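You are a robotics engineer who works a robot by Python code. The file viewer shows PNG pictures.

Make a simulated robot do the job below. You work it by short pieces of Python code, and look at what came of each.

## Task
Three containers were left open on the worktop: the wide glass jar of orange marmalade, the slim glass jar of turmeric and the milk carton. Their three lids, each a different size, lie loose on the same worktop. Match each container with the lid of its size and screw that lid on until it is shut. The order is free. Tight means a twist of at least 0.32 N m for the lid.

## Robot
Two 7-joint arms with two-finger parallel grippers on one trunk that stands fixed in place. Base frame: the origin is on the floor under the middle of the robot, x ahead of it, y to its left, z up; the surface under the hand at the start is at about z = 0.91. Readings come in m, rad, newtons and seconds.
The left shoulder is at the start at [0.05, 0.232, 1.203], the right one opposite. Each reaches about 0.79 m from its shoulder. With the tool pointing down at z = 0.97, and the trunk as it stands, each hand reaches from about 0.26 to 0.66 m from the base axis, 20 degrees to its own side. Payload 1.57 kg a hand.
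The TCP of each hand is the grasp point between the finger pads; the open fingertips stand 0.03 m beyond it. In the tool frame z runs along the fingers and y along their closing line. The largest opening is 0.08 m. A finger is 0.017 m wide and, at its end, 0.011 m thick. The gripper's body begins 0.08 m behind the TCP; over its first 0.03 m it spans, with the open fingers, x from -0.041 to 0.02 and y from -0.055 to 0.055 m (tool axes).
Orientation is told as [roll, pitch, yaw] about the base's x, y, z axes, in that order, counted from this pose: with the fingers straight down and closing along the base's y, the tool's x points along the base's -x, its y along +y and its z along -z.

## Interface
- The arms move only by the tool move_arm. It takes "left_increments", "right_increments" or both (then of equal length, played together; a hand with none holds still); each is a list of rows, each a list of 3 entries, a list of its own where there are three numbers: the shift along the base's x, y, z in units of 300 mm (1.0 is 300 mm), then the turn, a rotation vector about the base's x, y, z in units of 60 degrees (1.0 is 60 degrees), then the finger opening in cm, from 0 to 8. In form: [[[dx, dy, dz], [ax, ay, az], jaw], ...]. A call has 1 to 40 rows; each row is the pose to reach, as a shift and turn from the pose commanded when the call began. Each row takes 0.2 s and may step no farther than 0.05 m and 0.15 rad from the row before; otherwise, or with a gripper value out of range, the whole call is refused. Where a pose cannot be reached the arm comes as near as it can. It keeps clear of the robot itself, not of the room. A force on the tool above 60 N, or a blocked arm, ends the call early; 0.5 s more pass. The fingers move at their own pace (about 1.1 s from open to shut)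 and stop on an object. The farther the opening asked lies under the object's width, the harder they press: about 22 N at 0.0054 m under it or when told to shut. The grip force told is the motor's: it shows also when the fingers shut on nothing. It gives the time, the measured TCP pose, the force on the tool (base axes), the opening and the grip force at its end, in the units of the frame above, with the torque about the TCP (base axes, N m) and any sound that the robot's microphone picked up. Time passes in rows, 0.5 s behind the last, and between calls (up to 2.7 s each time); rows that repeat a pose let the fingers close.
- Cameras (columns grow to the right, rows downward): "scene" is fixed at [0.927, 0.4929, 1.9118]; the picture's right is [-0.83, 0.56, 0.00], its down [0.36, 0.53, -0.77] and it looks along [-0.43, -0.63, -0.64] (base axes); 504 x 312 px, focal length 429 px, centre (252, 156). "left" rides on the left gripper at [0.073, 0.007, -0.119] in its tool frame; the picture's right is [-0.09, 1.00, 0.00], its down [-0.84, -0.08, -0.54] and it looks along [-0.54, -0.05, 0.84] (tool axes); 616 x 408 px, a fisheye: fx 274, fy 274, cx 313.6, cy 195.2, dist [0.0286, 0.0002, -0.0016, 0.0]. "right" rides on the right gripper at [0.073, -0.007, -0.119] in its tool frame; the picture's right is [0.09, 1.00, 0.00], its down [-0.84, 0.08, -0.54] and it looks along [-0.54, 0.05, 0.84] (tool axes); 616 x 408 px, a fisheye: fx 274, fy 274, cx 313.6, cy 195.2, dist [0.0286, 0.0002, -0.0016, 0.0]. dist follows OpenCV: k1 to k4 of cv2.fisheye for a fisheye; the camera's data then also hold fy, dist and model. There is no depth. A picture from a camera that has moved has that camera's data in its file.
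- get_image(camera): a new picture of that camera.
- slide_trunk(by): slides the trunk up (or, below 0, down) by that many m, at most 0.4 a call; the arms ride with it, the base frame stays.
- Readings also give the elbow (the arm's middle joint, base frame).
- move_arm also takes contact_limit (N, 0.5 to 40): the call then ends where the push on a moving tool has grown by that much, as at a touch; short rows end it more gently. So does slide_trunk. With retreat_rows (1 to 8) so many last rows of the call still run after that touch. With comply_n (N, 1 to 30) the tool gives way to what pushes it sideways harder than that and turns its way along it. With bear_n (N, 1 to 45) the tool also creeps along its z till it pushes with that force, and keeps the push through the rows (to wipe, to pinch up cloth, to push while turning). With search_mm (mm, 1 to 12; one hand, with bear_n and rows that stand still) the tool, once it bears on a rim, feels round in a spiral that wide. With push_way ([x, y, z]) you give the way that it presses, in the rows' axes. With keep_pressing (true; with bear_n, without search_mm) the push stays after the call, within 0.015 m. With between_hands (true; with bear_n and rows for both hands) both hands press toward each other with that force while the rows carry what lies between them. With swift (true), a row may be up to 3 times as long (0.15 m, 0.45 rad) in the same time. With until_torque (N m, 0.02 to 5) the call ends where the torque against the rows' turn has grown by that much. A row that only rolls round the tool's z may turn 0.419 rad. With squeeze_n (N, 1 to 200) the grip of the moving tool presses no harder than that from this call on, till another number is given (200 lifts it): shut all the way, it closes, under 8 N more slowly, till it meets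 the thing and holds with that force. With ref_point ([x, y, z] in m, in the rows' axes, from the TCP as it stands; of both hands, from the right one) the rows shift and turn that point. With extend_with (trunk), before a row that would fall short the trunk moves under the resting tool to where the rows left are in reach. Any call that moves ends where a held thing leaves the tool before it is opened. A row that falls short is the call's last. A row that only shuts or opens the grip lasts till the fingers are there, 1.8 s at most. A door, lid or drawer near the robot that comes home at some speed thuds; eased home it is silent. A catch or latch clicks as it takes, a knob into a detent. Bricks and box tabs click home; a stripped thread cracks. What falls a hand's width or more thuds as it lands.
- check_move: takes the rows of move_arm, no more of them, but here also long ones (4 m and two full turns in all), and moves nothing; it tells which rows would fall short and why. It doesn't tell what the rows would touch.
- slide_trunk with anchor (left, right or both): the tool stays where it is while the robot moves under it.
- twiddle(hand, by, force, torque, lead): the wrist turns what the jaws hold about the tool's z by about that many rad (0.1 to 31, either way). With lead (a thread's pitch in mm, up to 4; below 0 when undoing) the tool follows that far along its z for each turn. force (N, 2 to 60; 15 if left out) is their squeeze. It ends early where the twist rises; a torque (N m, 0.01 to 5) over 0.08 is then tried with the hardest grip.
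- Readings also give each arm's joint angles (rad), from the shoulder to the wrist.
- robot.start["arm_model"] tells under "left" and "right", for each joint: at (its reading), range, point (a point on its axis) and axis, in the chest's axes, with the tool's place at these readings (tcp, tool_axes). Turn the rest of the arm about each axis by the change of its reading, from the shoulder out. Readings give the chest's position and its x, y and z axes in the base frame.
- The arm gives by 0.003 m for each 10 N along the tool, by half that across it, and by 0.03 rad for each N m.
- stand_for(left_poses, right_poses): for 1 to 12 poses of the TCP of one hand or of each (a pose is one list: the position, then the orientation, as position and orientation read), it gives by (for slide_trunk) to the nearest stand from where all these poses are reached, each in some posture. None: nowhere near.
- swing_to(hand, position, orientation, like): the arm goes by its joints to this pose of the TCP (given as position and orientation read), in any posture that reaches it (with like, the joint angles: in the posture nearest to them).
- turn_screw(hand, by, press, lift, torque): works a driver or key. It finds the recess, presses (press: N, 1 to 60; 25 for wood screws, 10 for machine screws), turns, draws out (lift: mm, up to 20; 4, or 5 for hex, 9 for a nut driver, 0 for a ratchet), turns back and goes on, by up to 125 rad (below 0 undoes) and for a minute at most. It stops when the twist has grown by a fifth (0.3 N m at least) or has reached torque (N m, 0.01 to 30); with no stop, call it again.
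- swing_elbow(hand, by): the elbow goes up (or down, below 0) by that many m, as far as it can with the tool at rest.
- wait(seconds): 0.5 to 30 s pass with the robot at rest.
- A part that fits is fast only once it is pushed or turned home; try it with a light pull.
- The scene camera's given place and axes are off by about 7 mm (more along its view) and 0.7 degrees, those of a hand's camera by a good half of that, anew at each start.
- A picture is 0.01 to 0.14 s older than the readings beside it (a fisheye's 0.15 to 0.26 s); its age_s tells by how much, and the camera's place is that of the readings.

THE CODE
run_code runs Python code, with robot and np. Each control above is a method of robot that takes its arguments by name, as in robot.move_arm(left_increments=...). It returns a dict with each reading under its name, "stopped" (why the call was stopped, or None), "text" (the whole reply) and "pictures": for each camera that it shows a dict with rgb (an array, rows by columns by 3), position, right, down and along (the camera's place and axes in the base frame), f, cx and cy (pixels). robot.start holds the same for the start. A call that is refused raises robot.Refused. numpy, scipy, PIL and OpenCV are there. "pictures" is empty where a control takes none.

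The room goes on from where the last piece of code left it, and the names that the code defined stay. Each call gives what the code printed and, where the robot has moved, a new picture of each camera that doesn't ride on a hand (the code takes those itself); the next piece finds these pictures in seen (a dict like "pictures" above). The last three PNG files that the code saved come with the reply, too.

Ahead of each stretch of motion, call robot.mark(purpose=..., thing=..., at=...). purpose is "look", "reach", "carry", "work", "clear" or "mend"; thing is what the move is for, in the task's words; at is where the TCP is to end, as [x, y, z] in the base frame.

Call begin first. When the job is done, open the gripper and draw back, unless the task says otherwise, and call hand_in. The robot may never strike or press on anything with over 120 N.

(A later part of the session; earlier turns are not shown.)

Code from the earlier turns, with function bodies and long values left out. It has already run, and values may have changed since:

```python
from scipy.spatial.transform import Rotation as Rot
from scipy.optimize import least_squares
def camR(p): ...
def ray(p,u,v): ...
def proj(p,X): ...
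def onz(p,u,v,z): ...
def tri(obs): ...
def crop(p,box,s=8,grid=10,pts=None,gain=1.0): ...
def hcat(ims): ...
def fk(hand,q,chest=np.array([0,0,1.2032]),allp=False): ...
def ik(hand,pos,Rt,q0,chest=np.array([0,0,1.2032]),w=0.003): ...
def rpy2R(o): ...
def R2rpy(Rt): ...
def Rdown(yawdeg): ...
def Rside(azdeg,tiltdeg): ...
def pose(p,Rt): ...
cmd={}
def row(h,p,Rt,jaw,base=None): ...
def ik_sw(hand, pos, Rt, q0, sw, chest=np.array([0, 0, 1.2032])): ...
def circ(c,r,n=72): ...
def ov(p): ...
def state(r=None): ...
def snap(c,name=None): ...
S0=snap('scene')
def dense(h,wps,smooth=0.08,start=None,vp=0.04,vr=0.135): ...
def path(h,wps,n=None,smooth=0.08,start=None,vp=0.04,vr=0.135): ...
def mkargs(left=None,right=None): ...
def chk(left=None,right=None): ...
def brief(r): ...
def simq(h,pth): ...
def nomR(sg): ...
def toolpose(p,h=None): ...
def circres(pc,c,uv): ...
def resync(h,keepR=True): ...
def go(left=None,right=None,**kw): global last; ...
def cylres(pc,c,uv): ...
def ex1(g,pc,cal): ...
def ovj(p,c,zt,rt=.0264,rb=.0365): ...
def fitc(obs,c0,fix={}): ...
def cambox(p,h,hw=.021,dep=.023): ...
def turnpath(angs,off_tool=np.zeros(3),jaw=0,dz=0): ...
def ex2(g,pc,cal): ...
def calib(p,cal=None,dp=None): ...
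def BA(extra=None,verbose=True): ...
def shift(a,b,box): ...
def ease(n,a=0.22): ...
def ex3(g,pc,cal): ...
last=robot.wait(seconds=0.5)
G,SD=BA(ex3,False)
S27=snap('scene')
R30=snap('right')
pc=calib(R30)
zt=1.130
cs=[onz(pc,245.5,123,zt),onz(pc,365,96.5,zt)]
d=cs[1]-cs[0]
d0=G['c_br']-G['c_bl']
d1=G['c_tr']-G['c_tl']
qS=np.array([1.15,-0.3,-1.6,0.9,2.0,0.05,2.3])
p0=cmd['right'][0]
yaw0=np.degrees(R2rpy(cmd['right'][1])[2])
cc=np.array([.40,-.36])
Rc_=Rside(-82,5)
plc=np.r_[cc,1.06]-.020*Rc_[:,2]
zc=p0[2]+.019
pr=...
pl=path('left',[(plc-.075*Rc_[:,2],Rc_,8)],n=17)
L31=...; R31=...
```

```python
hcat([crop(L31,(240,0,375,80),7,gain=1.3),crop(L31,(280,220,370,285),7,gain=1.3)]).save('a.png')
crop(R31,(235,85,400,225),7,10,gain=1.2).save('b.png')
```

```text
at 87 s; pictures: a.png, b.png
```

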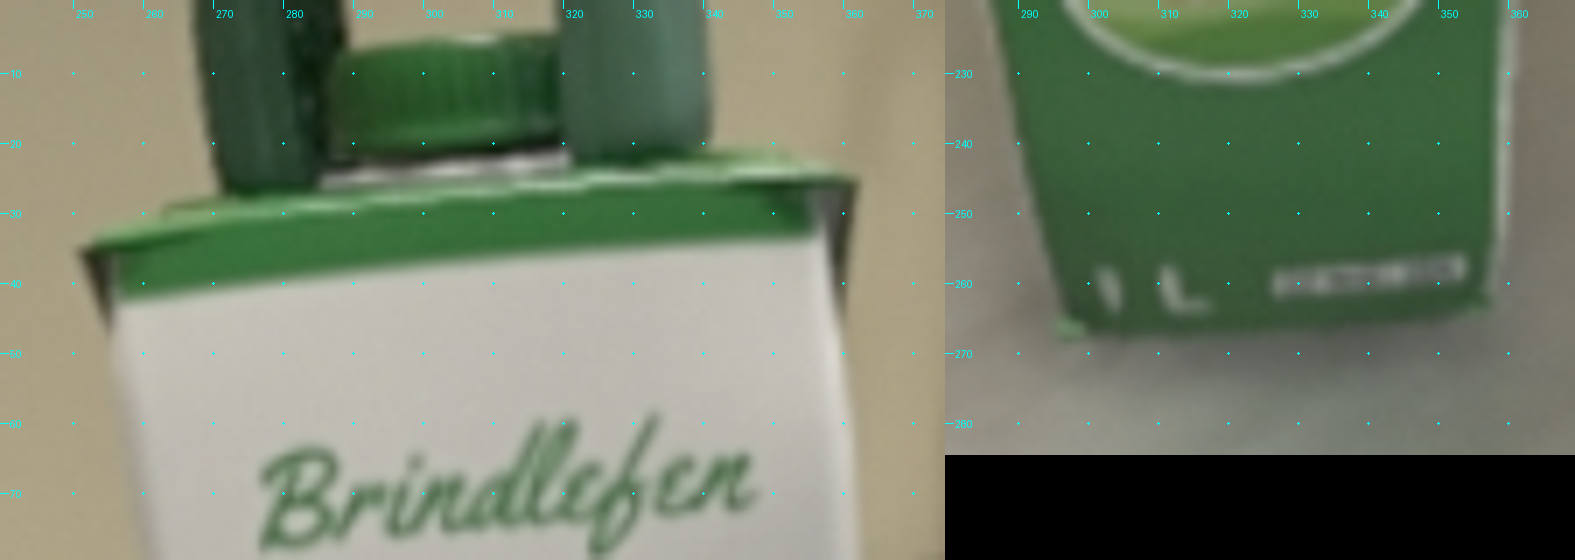

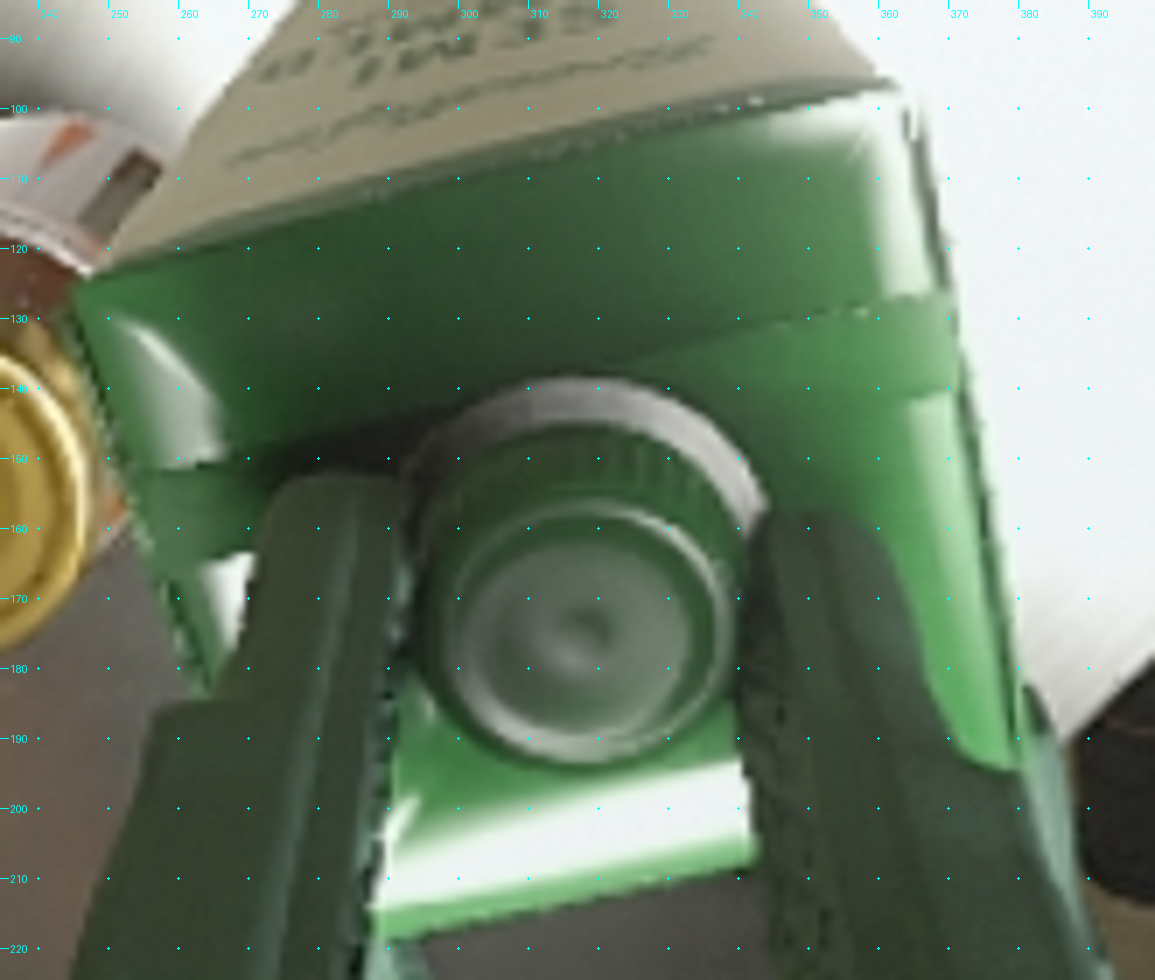

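```python
L31['cmd']['left'][0]+=1; R31['cmd']['right'][0]+=1
pcL=calib(L31); pcR=calib(R31)
def box(x):
    Rb=Rot.from_rotvec([x[3],x[4],0]).as_matrix()@Rot.from_rotvec([0,0,x[5]]).as_matrix()
    return lambda v: x[:3]+np.array(v)@Rb.T
def f(x):
    B=box(x)
    return np.r_[(proj(pcL,B([[.0345,.033,0],[-.0345,.033,0],[.0318,.0312,-.2205],[-.0318,.0312,-.2205]]))-[(251,35),(362,25),(295.8,268.3),(357.6,263.6)]).ravel(),
                 (proj(pcR,B([[.0341,-.033,0],[-.0341,-.033,0]]))-[(245.5,124),(363.5,96.5)]).ravel()]
s=least_squares(f,[.4,-.363,1.133,0,0,.14],x_scale=[.001]*3+[.01]*3); print(s.x,np.degrees(s.x[3:]),s.fun.round(1))
print('centre at grip height',box(s.x)([0,0,-.07]),'base',box(s.x)([0,0,-.2205]),'tcp',R31['tp'][0],'left',L31['tp'][0],cmd['left'][0],Rot.from_matrix(L31['tp'][1]@Rc_.T).as_rotvec())
```

```text
[ 0.3993 -0.3652  1.1345  0.0273 -0.0046  0.1249] [ 1.5668 -0.2661  7.1557] [-1.   0.5  0.3  0.3  0.7 -0.2 -0.4  0.9 -1.7  1.   2.1 -1.3]
centre at grip height [ 0.3996 -0.3633  1.0645] base [ 0.4003 -0.3591  0.9141] tcp [ 0.4004 -0.3636  1.1665] left [ 0.3894 -0.2673  1.0674] [ 0.3868 -0.2663  1.0683] [-0.0008  0.003   0.0004]
at 87 s; pictures: none, as the robot has not moved
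```

```python
resync('left'); resync('right'); p0=cmd['right'][0]
plc=np.array([.3998,-.3615,1.06])-.021*Rc_[:,2]
pl=path('left',[(plc,Rc_,8)],n=8)
pr=path('right',[(p0+[0,0.001,-.006],Rdown(79),0)],n=5)
robot.mark(purpose='reach',thing='milk carton',at=plc.tolist())
if chk(pl,pr):
    go(pl,pr)
    R32=snap('right','right.png'); L32=snap('left','left.png')
```

```text
check: every row is in reach
t 89.4 stopped: None chest [-0.001, 0.0012, 1.2046]
  left [0.3964, -0.3407, 1.0609] [-0.024, 1.477, 1.685] F [0.0, -0.3, 0.8] T [0.02, 0.01, -0.01] w 0.0798 0.1 q [0.873, -0.293, -1.169, 1.206, 1.237, -0.361, 2.62]
  right [0.4003, -0.3624, 1.1624] [0.002, -0.003, 1.38] F [0.6, 1.8, 2.4] T [0.01, 0.21, -0.07] w 0.0262 22.0 q [2.044, 1.162, -1.604, 1.709, -1.314, 1.937, 2.353]
  * left joints allow a turn about the tool's z of : [6.283, -0.175]
  * right joints allow a turn about the tool's z of : [0.698, -5.236]
at 89 s; pictures: scene, right.png, left.png
```

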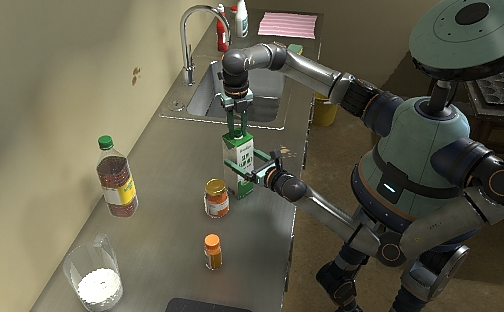

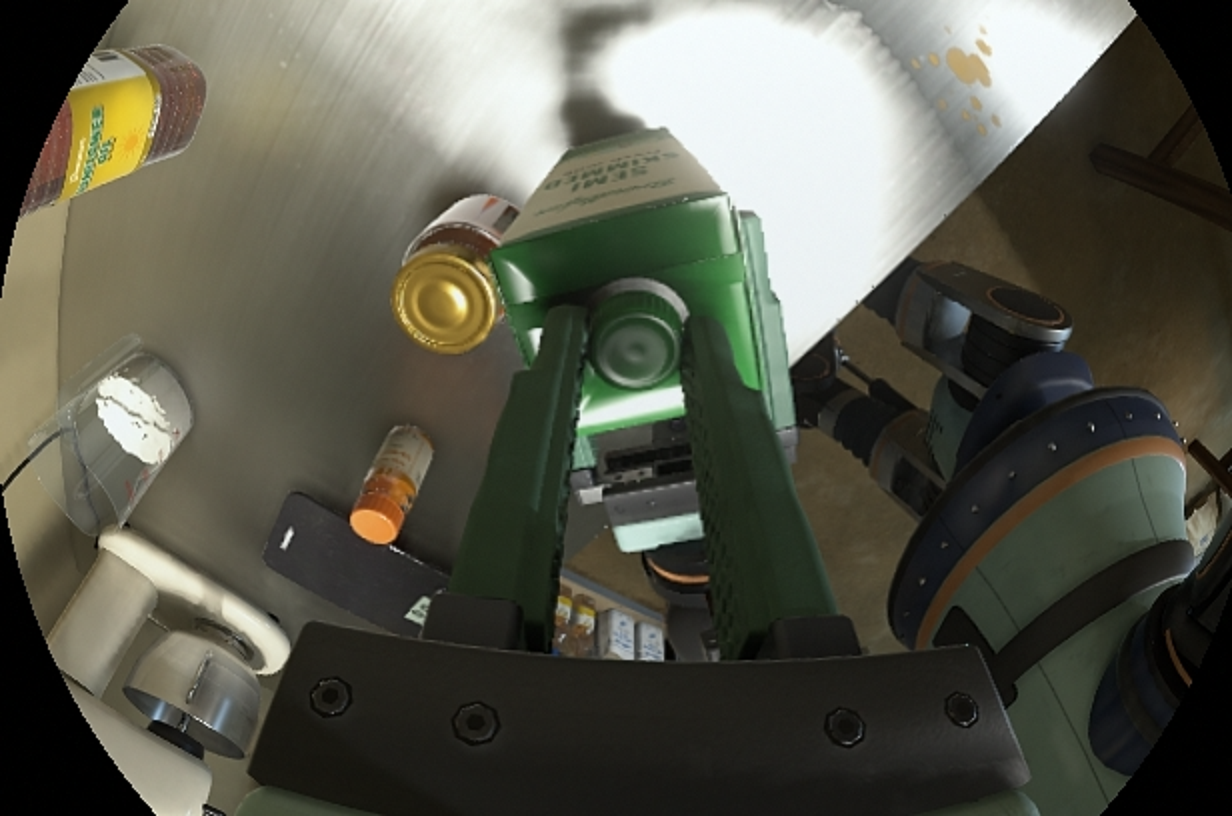

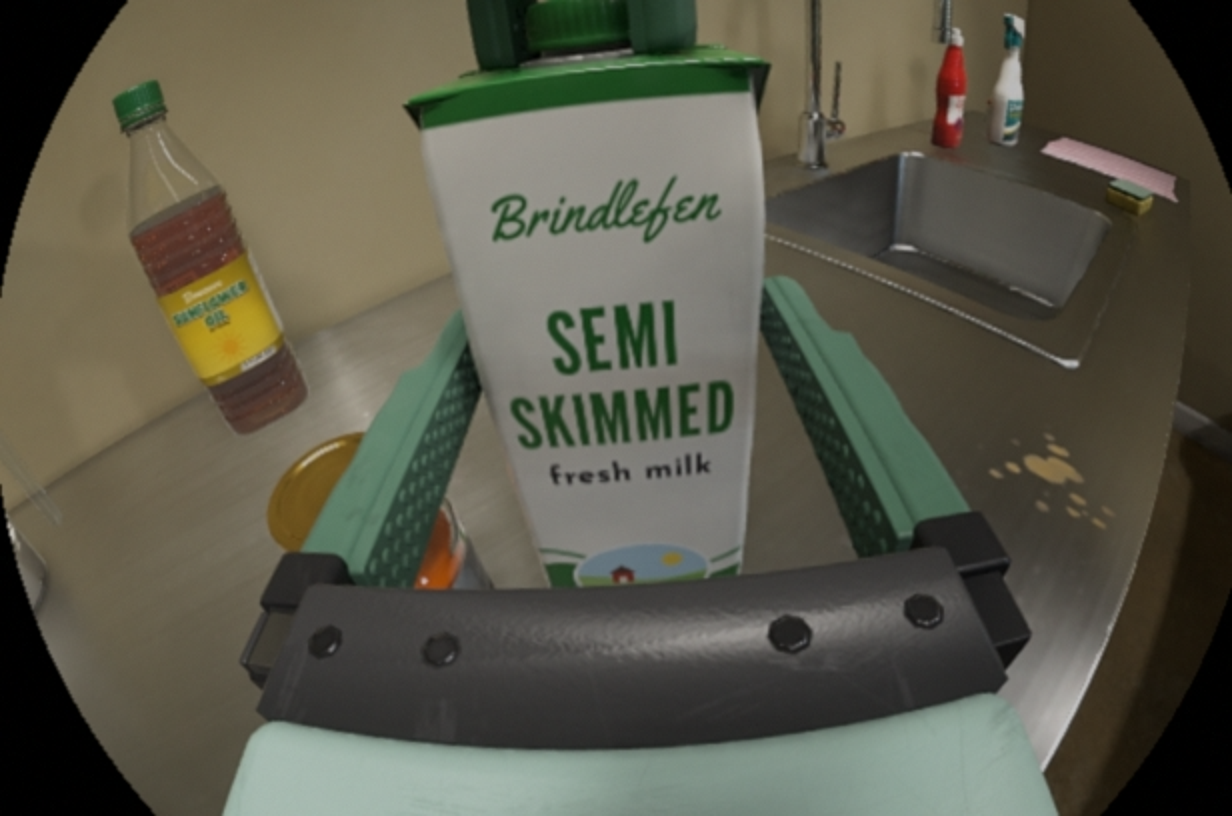

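```python
robot.mark(purpose='mend',thing='green cap on the milk carton (new grip, carton held)',at=[.400,-.362,1.1655])
go([(cmd['left'][0],cmd['left'][1],0)]*2,[(cmd['right'][0],cmd['right'][1],3.7)]*2)
resync('right')
R33=snap('right'); L33=snap('left'); R33['cmd']['right'][0]+=1
tp,Rt=toolpose(R33); pc=calib(R33); print(tp,R2rpy(Rt))
crop(R33,(270,125,365,205),11,10,gain=1.3).save('a.png')
crop(L33,(195,0,395,75),7,10,gain=1.5).save('b.png')
```

```text
t 91.3 stopped: None chest [-0.0008, 0.0011, 1.2046]
  left [0.3966, -0.341, 1.0611] [-0.073, 1.483, 1.64] F [2.7, 0.5, 2.3] T [0.03, -0.11, 0.04] w 0.0669 22.0 q [0.869, -0.293, -1.169, 1.206, 1.225, -0.356, 2.623]
  right [0.4003, -0.3622, 1.1625] [0.008, -0.006, 1.382] F [-0.6, 0.5, -0.3] T [0.01, -0.01, -0.01] w 0.0372 0.2 q [2.042, 1.161, -1.602, 1.705, -1.311, 1.941, 2.353]
  * left_mean force : [1.06, 0.48, 1.13]
  * right_mean force : [0.02, 0.17, -1.93]
  * left joints allow a turn about the tool's z of : [6.283, -0.175]
  * right joints allow a turn about the tool's z of : [0.698, -5.236]
[ 0.4    -0.3615  1.1631] [ 0.0078 -0.0057  1.381 ]
at 91 s; pictures: scene, a.png, b.png
```

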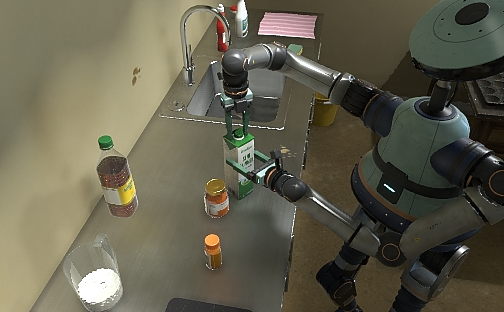

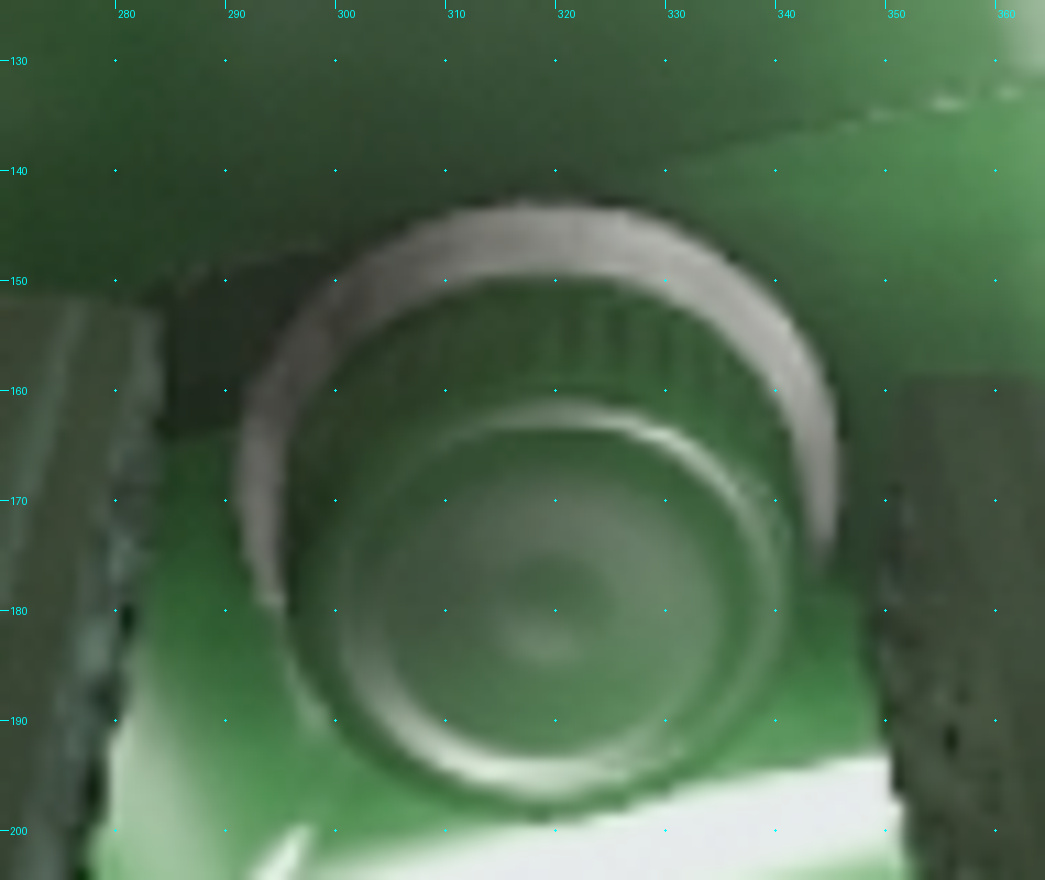

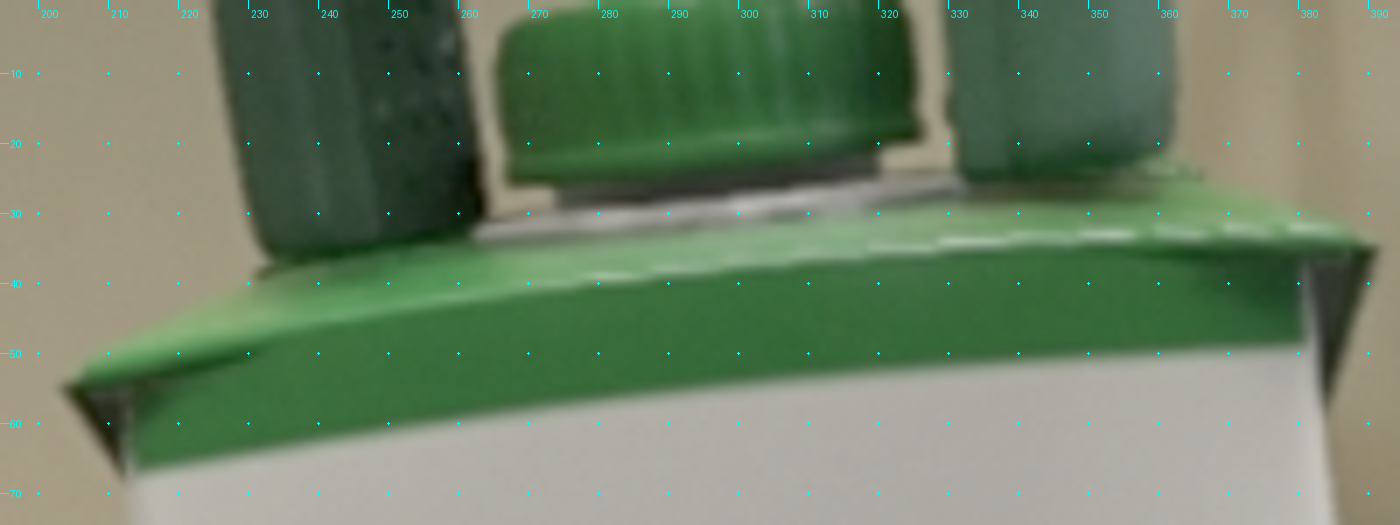

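```python
c2,e2=fitc([(R33,[(319,149.1),(310,151),(302,156),(296.5,164),(329,150.7),(337,156),(341.5,164)])],np.r_[tp[:2],tp[2]-.0275,.0135],{2:tp[2]-.0275,3:.0135})
c3,e3=fitc([(R33,[(319,142.9),(291,168),(346.2,167),(305,146.5),(296,155),(333,146.3),(342,154.5)])],np.r_[tp[:2],tp[2]-.030,.0165],{2:tp[2]-.030})
print(c2,e2,Rt.T@(c2[:3]-tp),c3,e3,Rt.T@(c3[:3]-tp))
d=(c2[:2]+c3[:2])/2-tp[:2]; print(d)
p1=cmd['right'][0]+np.r_[d,.003]
if np.linalg.norm(d)<.004:
    go(right=[(p1,Rdown(82),3.7),(p1,Rdown(82),0)])
    R34=snap('right'); L34=snap('left')
    crop(L34,(195,0,395,75),7,10,gain=1.5).save('b.png'); crop(R34,(270,125,365,205),7,10,gain=1.3).save('a.png')
```

```text
[ 0.3985 -0.3601  1.1356  0.0135] 0.14432219013356617 [-0.0009  0.0015  0.0275] [ 0.3986 -0.3602  1.1331  0.0159] 0.24228009076266607 [-0.0008  0.0013  0.03  ]
[-0.0014  0.0013]
t 92.0 stopped: None chest [-0.0008, 0.0011, 1.2046]
  left [0.3965, -0.3409, 1.0611] [-0.075, 1.485, 1.64] F [1.0, 1.1, 3.6] T [0.04, -0.08, 0.13] w 0.0669 21.9 q [0.867, -0.293, -1.168, 1.21, 1.215, -0.354, 2.63]
  right [0.3982, -0.3617, 1.1633] [-0.011, 0.004, 1.432] F [0.3, -0.6, 0.6] T [-0.04, 0.09, -0.14] w 0.0263 22.1 q [2.042, 1.171, -1.597, 1.735, -1.323, 1.937, 2.316]
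  * right joints allow a turn about the tool's z of : [0.698, -5.236]
at 92 s; pictures: scene, b.png, a.png
```

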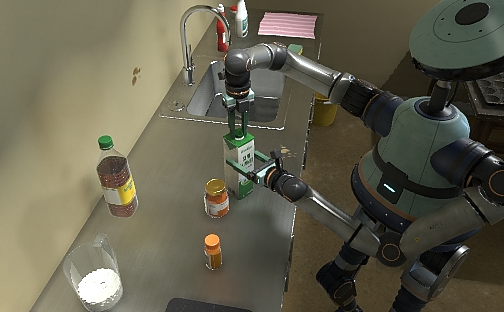

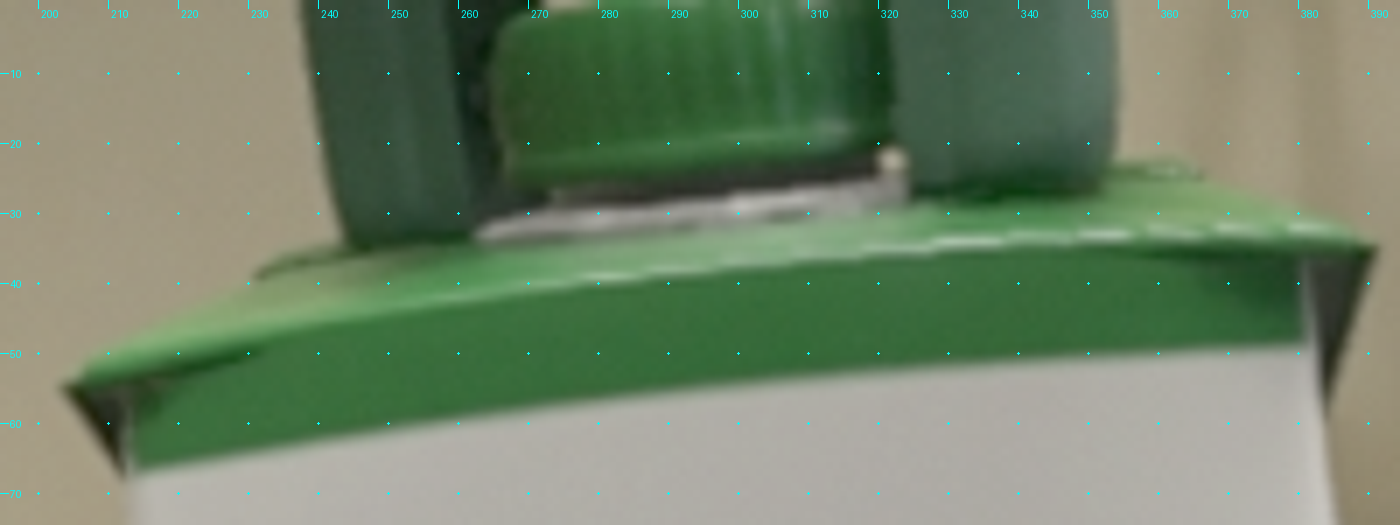

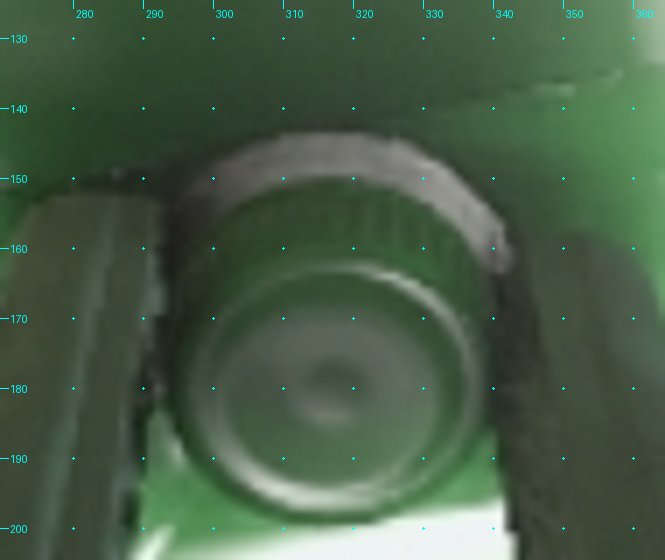

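```python
resync('right'); p0=cmd['right'][0]; Rr=cmd['right'][1]
p1=p0+[0,.0006,.0028]; R1_=Rot.from_rotvec([.008,-.001,-.004]).as_matrix()@Rr
go(right=[(p0,Rr,3.2),(p1,R1_,3.2),(p1,R1_,3.2)])
R35=snap('right'); L35=snap('left')
crop(L35,(195,0,395,75),7,10,gain=1.5).save('b.png')
tp,Rt=toolpose(R35); crop(R35,(270,125,365,205),8,10,[(proj(calib(R35),circ(tp+Rt@[0,0,.0302],.0135,36)),'red')],gain=1.3).save('a.png')
```

```text
t 93.0 stopped: None chest [-0.0009, 0.0011, 1.2046]
  left [0.3965, -0.341, 1.0611] [-0.073, 1.483, 1.646] F [2.4, 0.8, 3.3] T [0.0, -0.04, 0.05] w 0.0669 22.1 q [0.867, -0.293, -1.169, 1.208, 1.222, -0.356, 2.627]
  right [0.3984, -0.361, 1.1663] [-0.013, -0.001, 1.431] F [0.3, -0.3, -0.2] T [0.0, -0.02, -0.03] w 0.0321 0.0 q [2.047, 1.169, -1.59, 1.73, -1.318, 1.939, 2.316]
  * right joints allow a turn about the tool's z of : [0.698, -5.236]
at 93 s; pictures: scene, b.png, a.png
```

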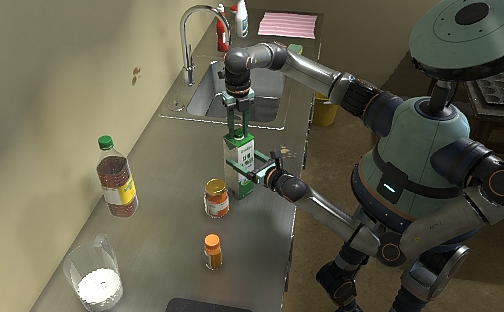

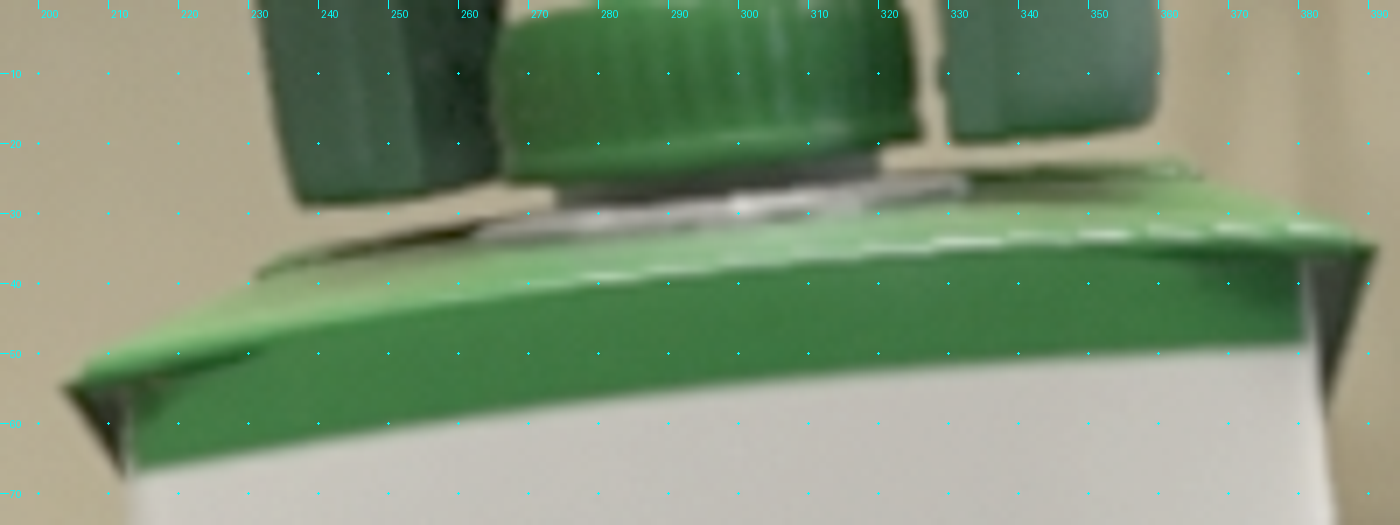

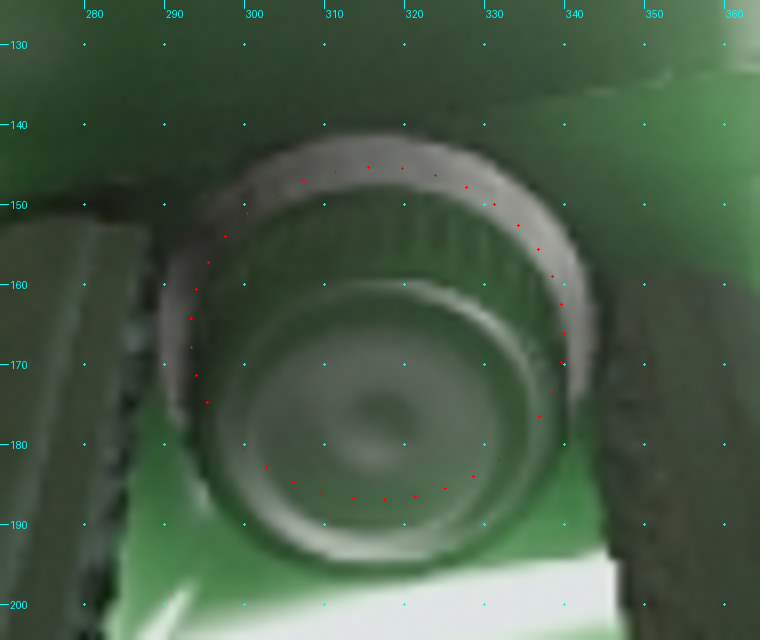

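```python
robot.mark(purpose='work',thing='green cap on the milk carton',at=[.3984,-.361,1.166])
offC=np.array([-.001,0,0])
pr=[(cmd['right'][0],cmd['right'][1],0)]+turnpath(np.r_[.02,.06,.10,.14,.175,.205,.22],offC)
go(right=pr)
R36=snap('right'); L36=snap('left')
crop(L36,(195,0,395,75),7,10,gain=1.5).save('b.png')
hcat([crop(R35,(270,125,365,205),8,10,gain=1.5),crop(R36,(270,125,365,205),8,10,gain=1.5)]).save('a.png')
```

```text
t 95.3 stopped: None chest [-0.0008, 0.0009, 1.2046]
  left [0.3964, -0.341, 1.0611] [-0.083, 1.482, 1.623] F [4.6, 0.2, 1.6] T [-0.18, -0.11, -0.31] w 0.0669 21.6 q [0.874, -0.291, -1.173, 1.201, 1.269, -0.356, 2.587]
  right [0.3984, -0.3605, 1.1665] [-0.013, -0.002, 1.219] F [-0.6, -1.1, 0.2] T [-0.04, 0.03, 0.39] w 0.0266 22.1 q [2.047, 1.168, -1.59, 1.73, -1.316, 1.943, 2.531]
  * right joints allow a turn about the tool's z of : [0.349, -5.411]
at 95 s; pictures: scene, b.png, a.png
```

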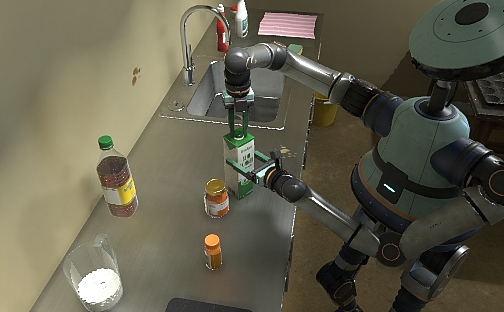

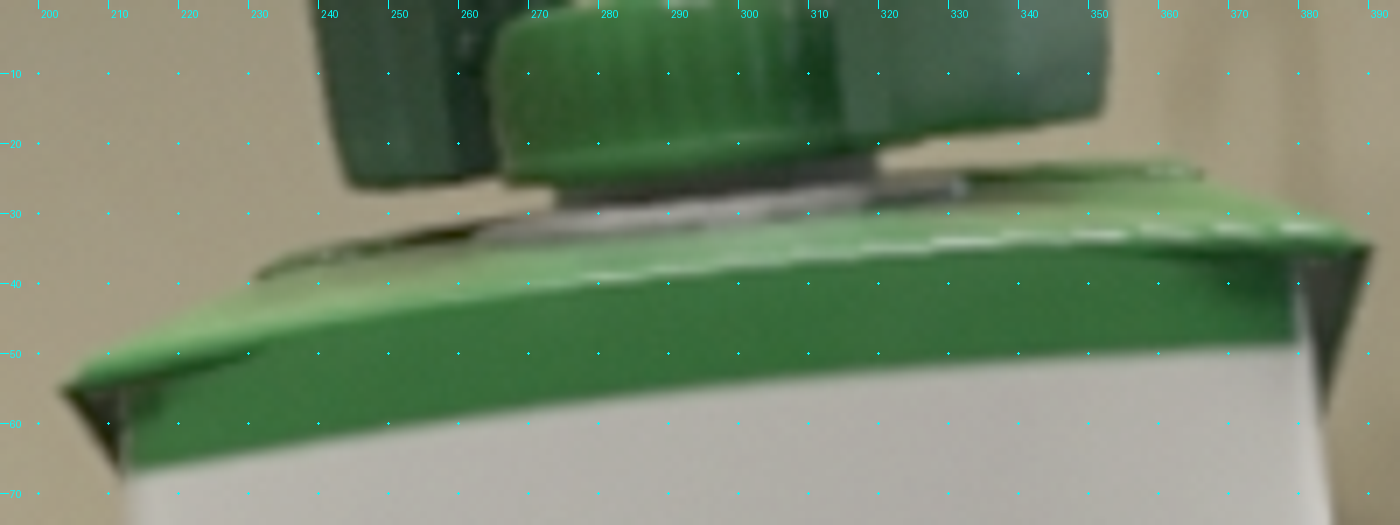

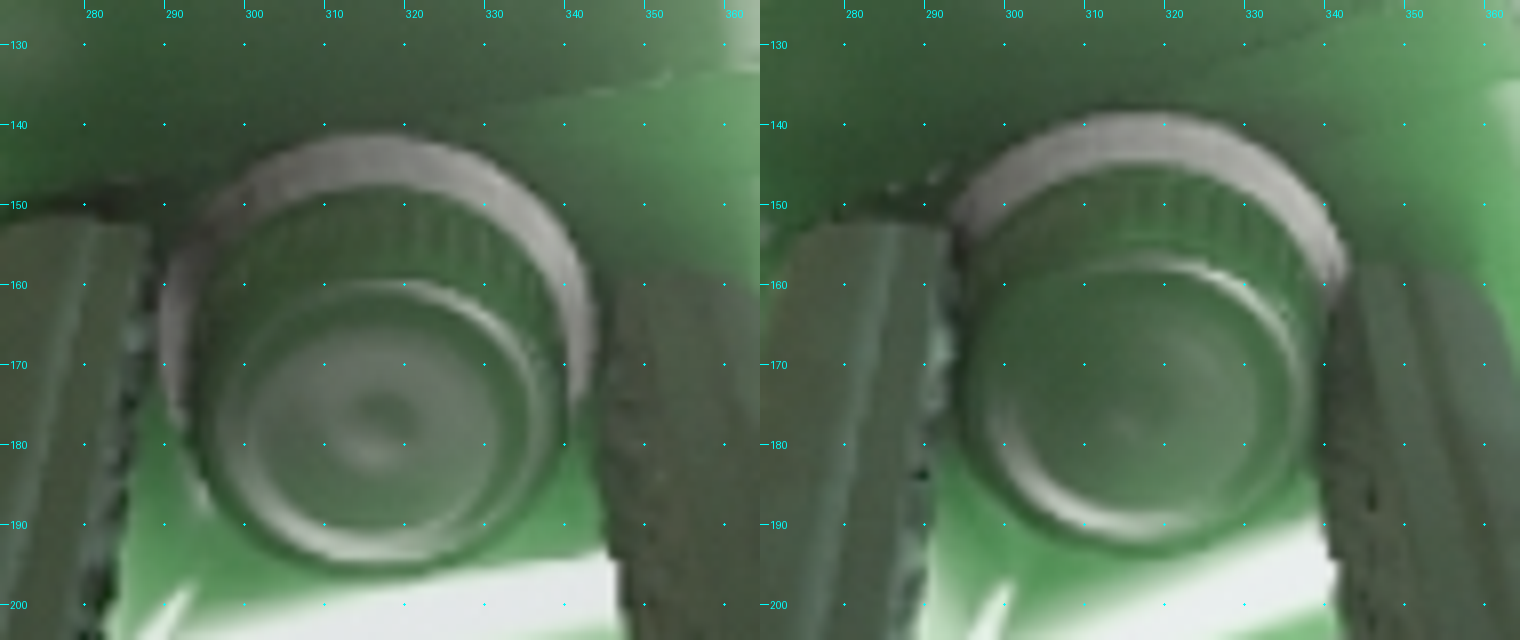

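```python
robot.mark(purpose='clear',thing='milk carton',at=[.41,-.19,1.08])
go(left=[(cmd['left'][0],cmd['left'][1],8)])
resync('left'); resync('right'); l0=cmd['left'][0]; Rl=cmd['left'][1]; p0=cmd['right'][0]; Rr=cmd['right'][1]
rz=lambda a:Rot.from_rotvec([0,0,np.radians(a)]).as_matrix()@Rr
home=np.array([.507,-.4985]); zc=p0[2]+.014
pl=path('left',[(l0-.075*Rl[:,2],Rl,8),([.42,-.17,1.08],Rside(-76,8),8)],n=11,smooth=.05)
pr=path('right',[(np.r_[p0[:2],zc],Rr,0),([p0[0]+.004,p0[1]-.03,zc],Rr,0),([.425,-.455,zc],rz(-14),0),(np.r_[home,zc],rz(-33),0),(np.r_[home,p0[2]],rz(-33),0)],n=20,smooth=.025,vp=.02)
robot.mark(purpose='carry',thing='milk carton back to its place',at=[.507,-.4985,float(p0[2])])
if last['left_grip_width']>.078 and chk(pl,pr):
    go(pl,pr)
    R37=snap('right'); S37=snap('scene')
    hcat([crop(R37,(225,70,405,230),5,10,[(proj(calib(R37),np.array([G[k] for k in ['c_tl','c_tr','c_bl','c_br']])),'red')],gain=1.2),crop(S27,(160,95,210,195),7,0),crop(S37,(160,95,210,195),7,0)]).save('a.png')
```

```text
t 96.3 stopped: None chest [-0.0008, 0.0009, 1.2046]
  left [0.3961, -0.341, 1.0607] [-0.076, 1.483, 1.632] F [-0.2, -0.7, 0.4] T [0.0, -0.01, 0.06] w 0.0801 0.0 q [0.873, -0.291, -1.173, 1.204, 1.26, -0.354, 2.594]
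  right [0.3988, -0.3607, 1.1665] [-0.011, 0.0, 1.204] F [1.1, -0.4, -0.1] T [0.01, 0.03, 0.02] w 0.0265 22.2 q [2.047, 1.164, -1.592, 1.726, -1.318, 1.943, 2.545]
  * left_mean force : [1.36, -0.54, 0.2]
  * right_mean force : [-0.39, 0.0, 0.03]
  * left joints allow a turn about the tool's z of : [6.283, -0.175]
check: every row is in reach
t 101.3 stopped: None chest [0.001, 0.0006, 1.2047]
  left [0.4213, -0.1701, 1.0828] [0.031, 1.426, 1.851] F [0.8, -0.7, -0.2] T [-0.02, 0.0, -0.03] w 0.0801 0.0 q [0.593, 0.045, -0.78, 1.812, 1.0, -0.801, 2.756]
  right [0.5066, -0.5003, 1.1663] [-0.014, -0.004, 0.633] F [1.5, 0.2, -6.8] T [0.01, -0.04, 0.0] w 0.0265 22.0 q [1.997, 0.867, -1.724, 0.757, -1.517, 1.876, 2.384]
  * left joints allow a turn about the tool's z of : [6.283, -0.175]
  * right joints allow a turn about the tool's z of : [0.524, -5.236]
at 101 s; pictures: scene, a.png
```

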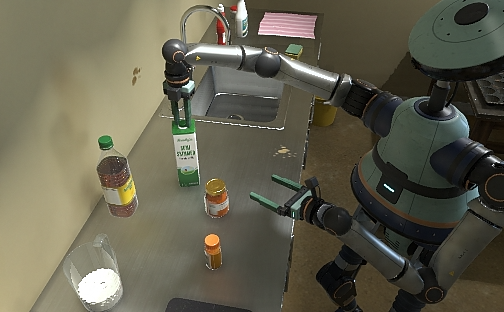

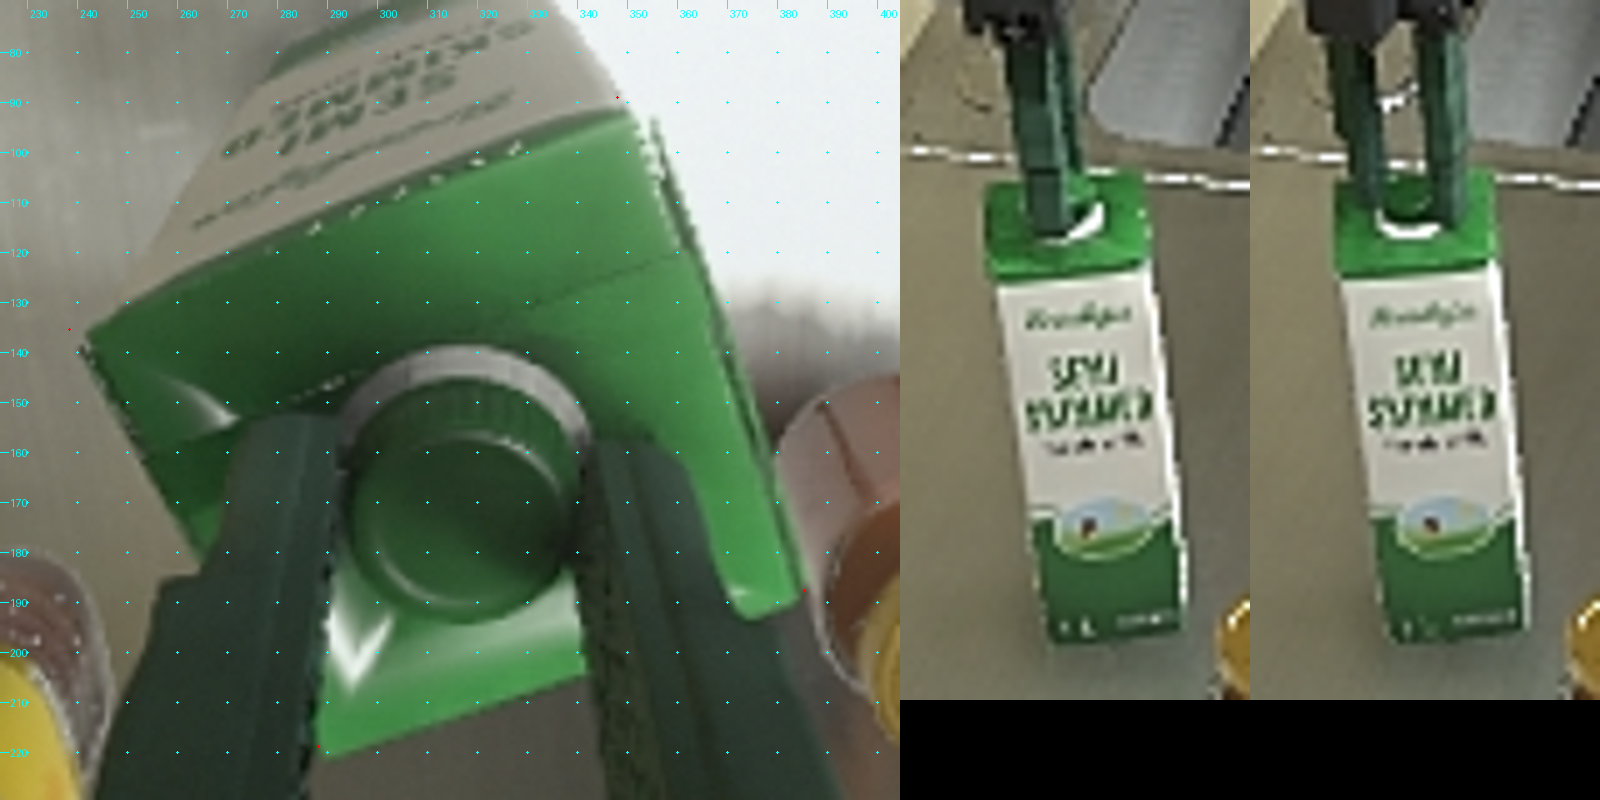

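```python
p0=cmd['right'][0]; Rr=cmd['right'][1]; p1=p0+[0,0,-.0022]
go(right=[(p0+[0,0,-.0015],Rr,0),(p1,Rr,0)])
if last['right_force'][2]>-4:
    robot.mark(purpose='clear',thing='milk carton',at=[.385,-.41,1.20])
    go(right=[(p1,Rr,5.0)])
    resync('right'); p0=cmd['right'][0]; Rr=cmd['right'][1]
    pr=path('right',[(p0+[0,0,.028],Rr,6),([.385,-.41,1.20],Rdown(70),8)],n=11,smooth=.04,vp=.02)
    if chk(right=pr): go(right=pr)
R38=snap('right','right.png'); L38=snap('left','left.png'); S38=snap('scene')
hcat([crop(S0,(55,100,285,312),4,0),crop(S38,(55,100,285,312),4,0)]).save('a.png')
```

```text
t 101.9 stopped: None chest [0.0006, 0.0009, 1.2048]
  left [0.4211, -0.1713, 1.082] [0.029, 1.425, 1.846] F [-0.4, -0.1, -0.7] T [-0.01, 0.0, 0.02] w 0.0801 0.1 q [0.592, 0.045, -0.782, 1.812, 1.0, -0.801, 2.754]
  right [0.5065, -0.4998, 1.1664] [-0.015, -0.004, 0.633] F [1.2, -0.4, -3.1] T [-0.03, -0.05, 0.05] w 0.0265 22.7 q [1.997, 0.869, -1.724, 0.761, -1.518, 1.874, 2.386]
  * right joints allow a turn about the tool's z of : [0.524, -5.411]
t 103.3 stopped: None chest [0.0001, -0.0001, 1.2048]
  left [0.4209, -0.1711, 1.0819] [0.029, 1.427, 1.849] F [0.1, 0.1, 0.1] T [0.02, -0.02, -0.03] w 0.0801 0.0 q [0.592, 0.045, -0.782, 1.812, 1.0, -0.801, 2.754]
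  right [0.5078, -0.4997, 1.1658] [-0.013, -0.002, 0.634] F [-0.5, -0.4, -0.4] T [-0.03, 0.02, -0.01] w 0.0502 0.0 q [1.995, 0.864, -1.724, 0.749, -1.518, 1.876, 2.379]
  * left_mean force : [-0.26, 0.02, 0.07]
  * right_mean force : [0.35, -0.18, -1.37]
  * right joints allow a turn about the tool's z of : [0.524, -5.236]
check: every row is in reach
t 106.0 stopped: None chest [-0.0017, -0.0004, 1.2053]
  left [0.4209, -0.1711, 1.0822] [0.031, 1.427, 1.847] F [-0.2, 0.1, -0.1] T [-0.01, -0.02, 0.02] w 0.0801 0.1 q [0.59, 0.045, -0.782, 1.812, 1.002, -0.799, 2.752]
  right [0.3839, -0.4092, 1.1974] [0.001, 0.002, 1.217] F [0.4, -0.3, 0.5] T [0.03, 0.0, 0.03] w 0.0777 0.1 q [2.288, 1.213, -1.792, 1.614, -1.29, 2.011, 2.361]
  * right joints allow a turn about the tool's z of : [0.698, -5.236]
at 106 s; pictures: scene, right.png, left.png, a.png
```

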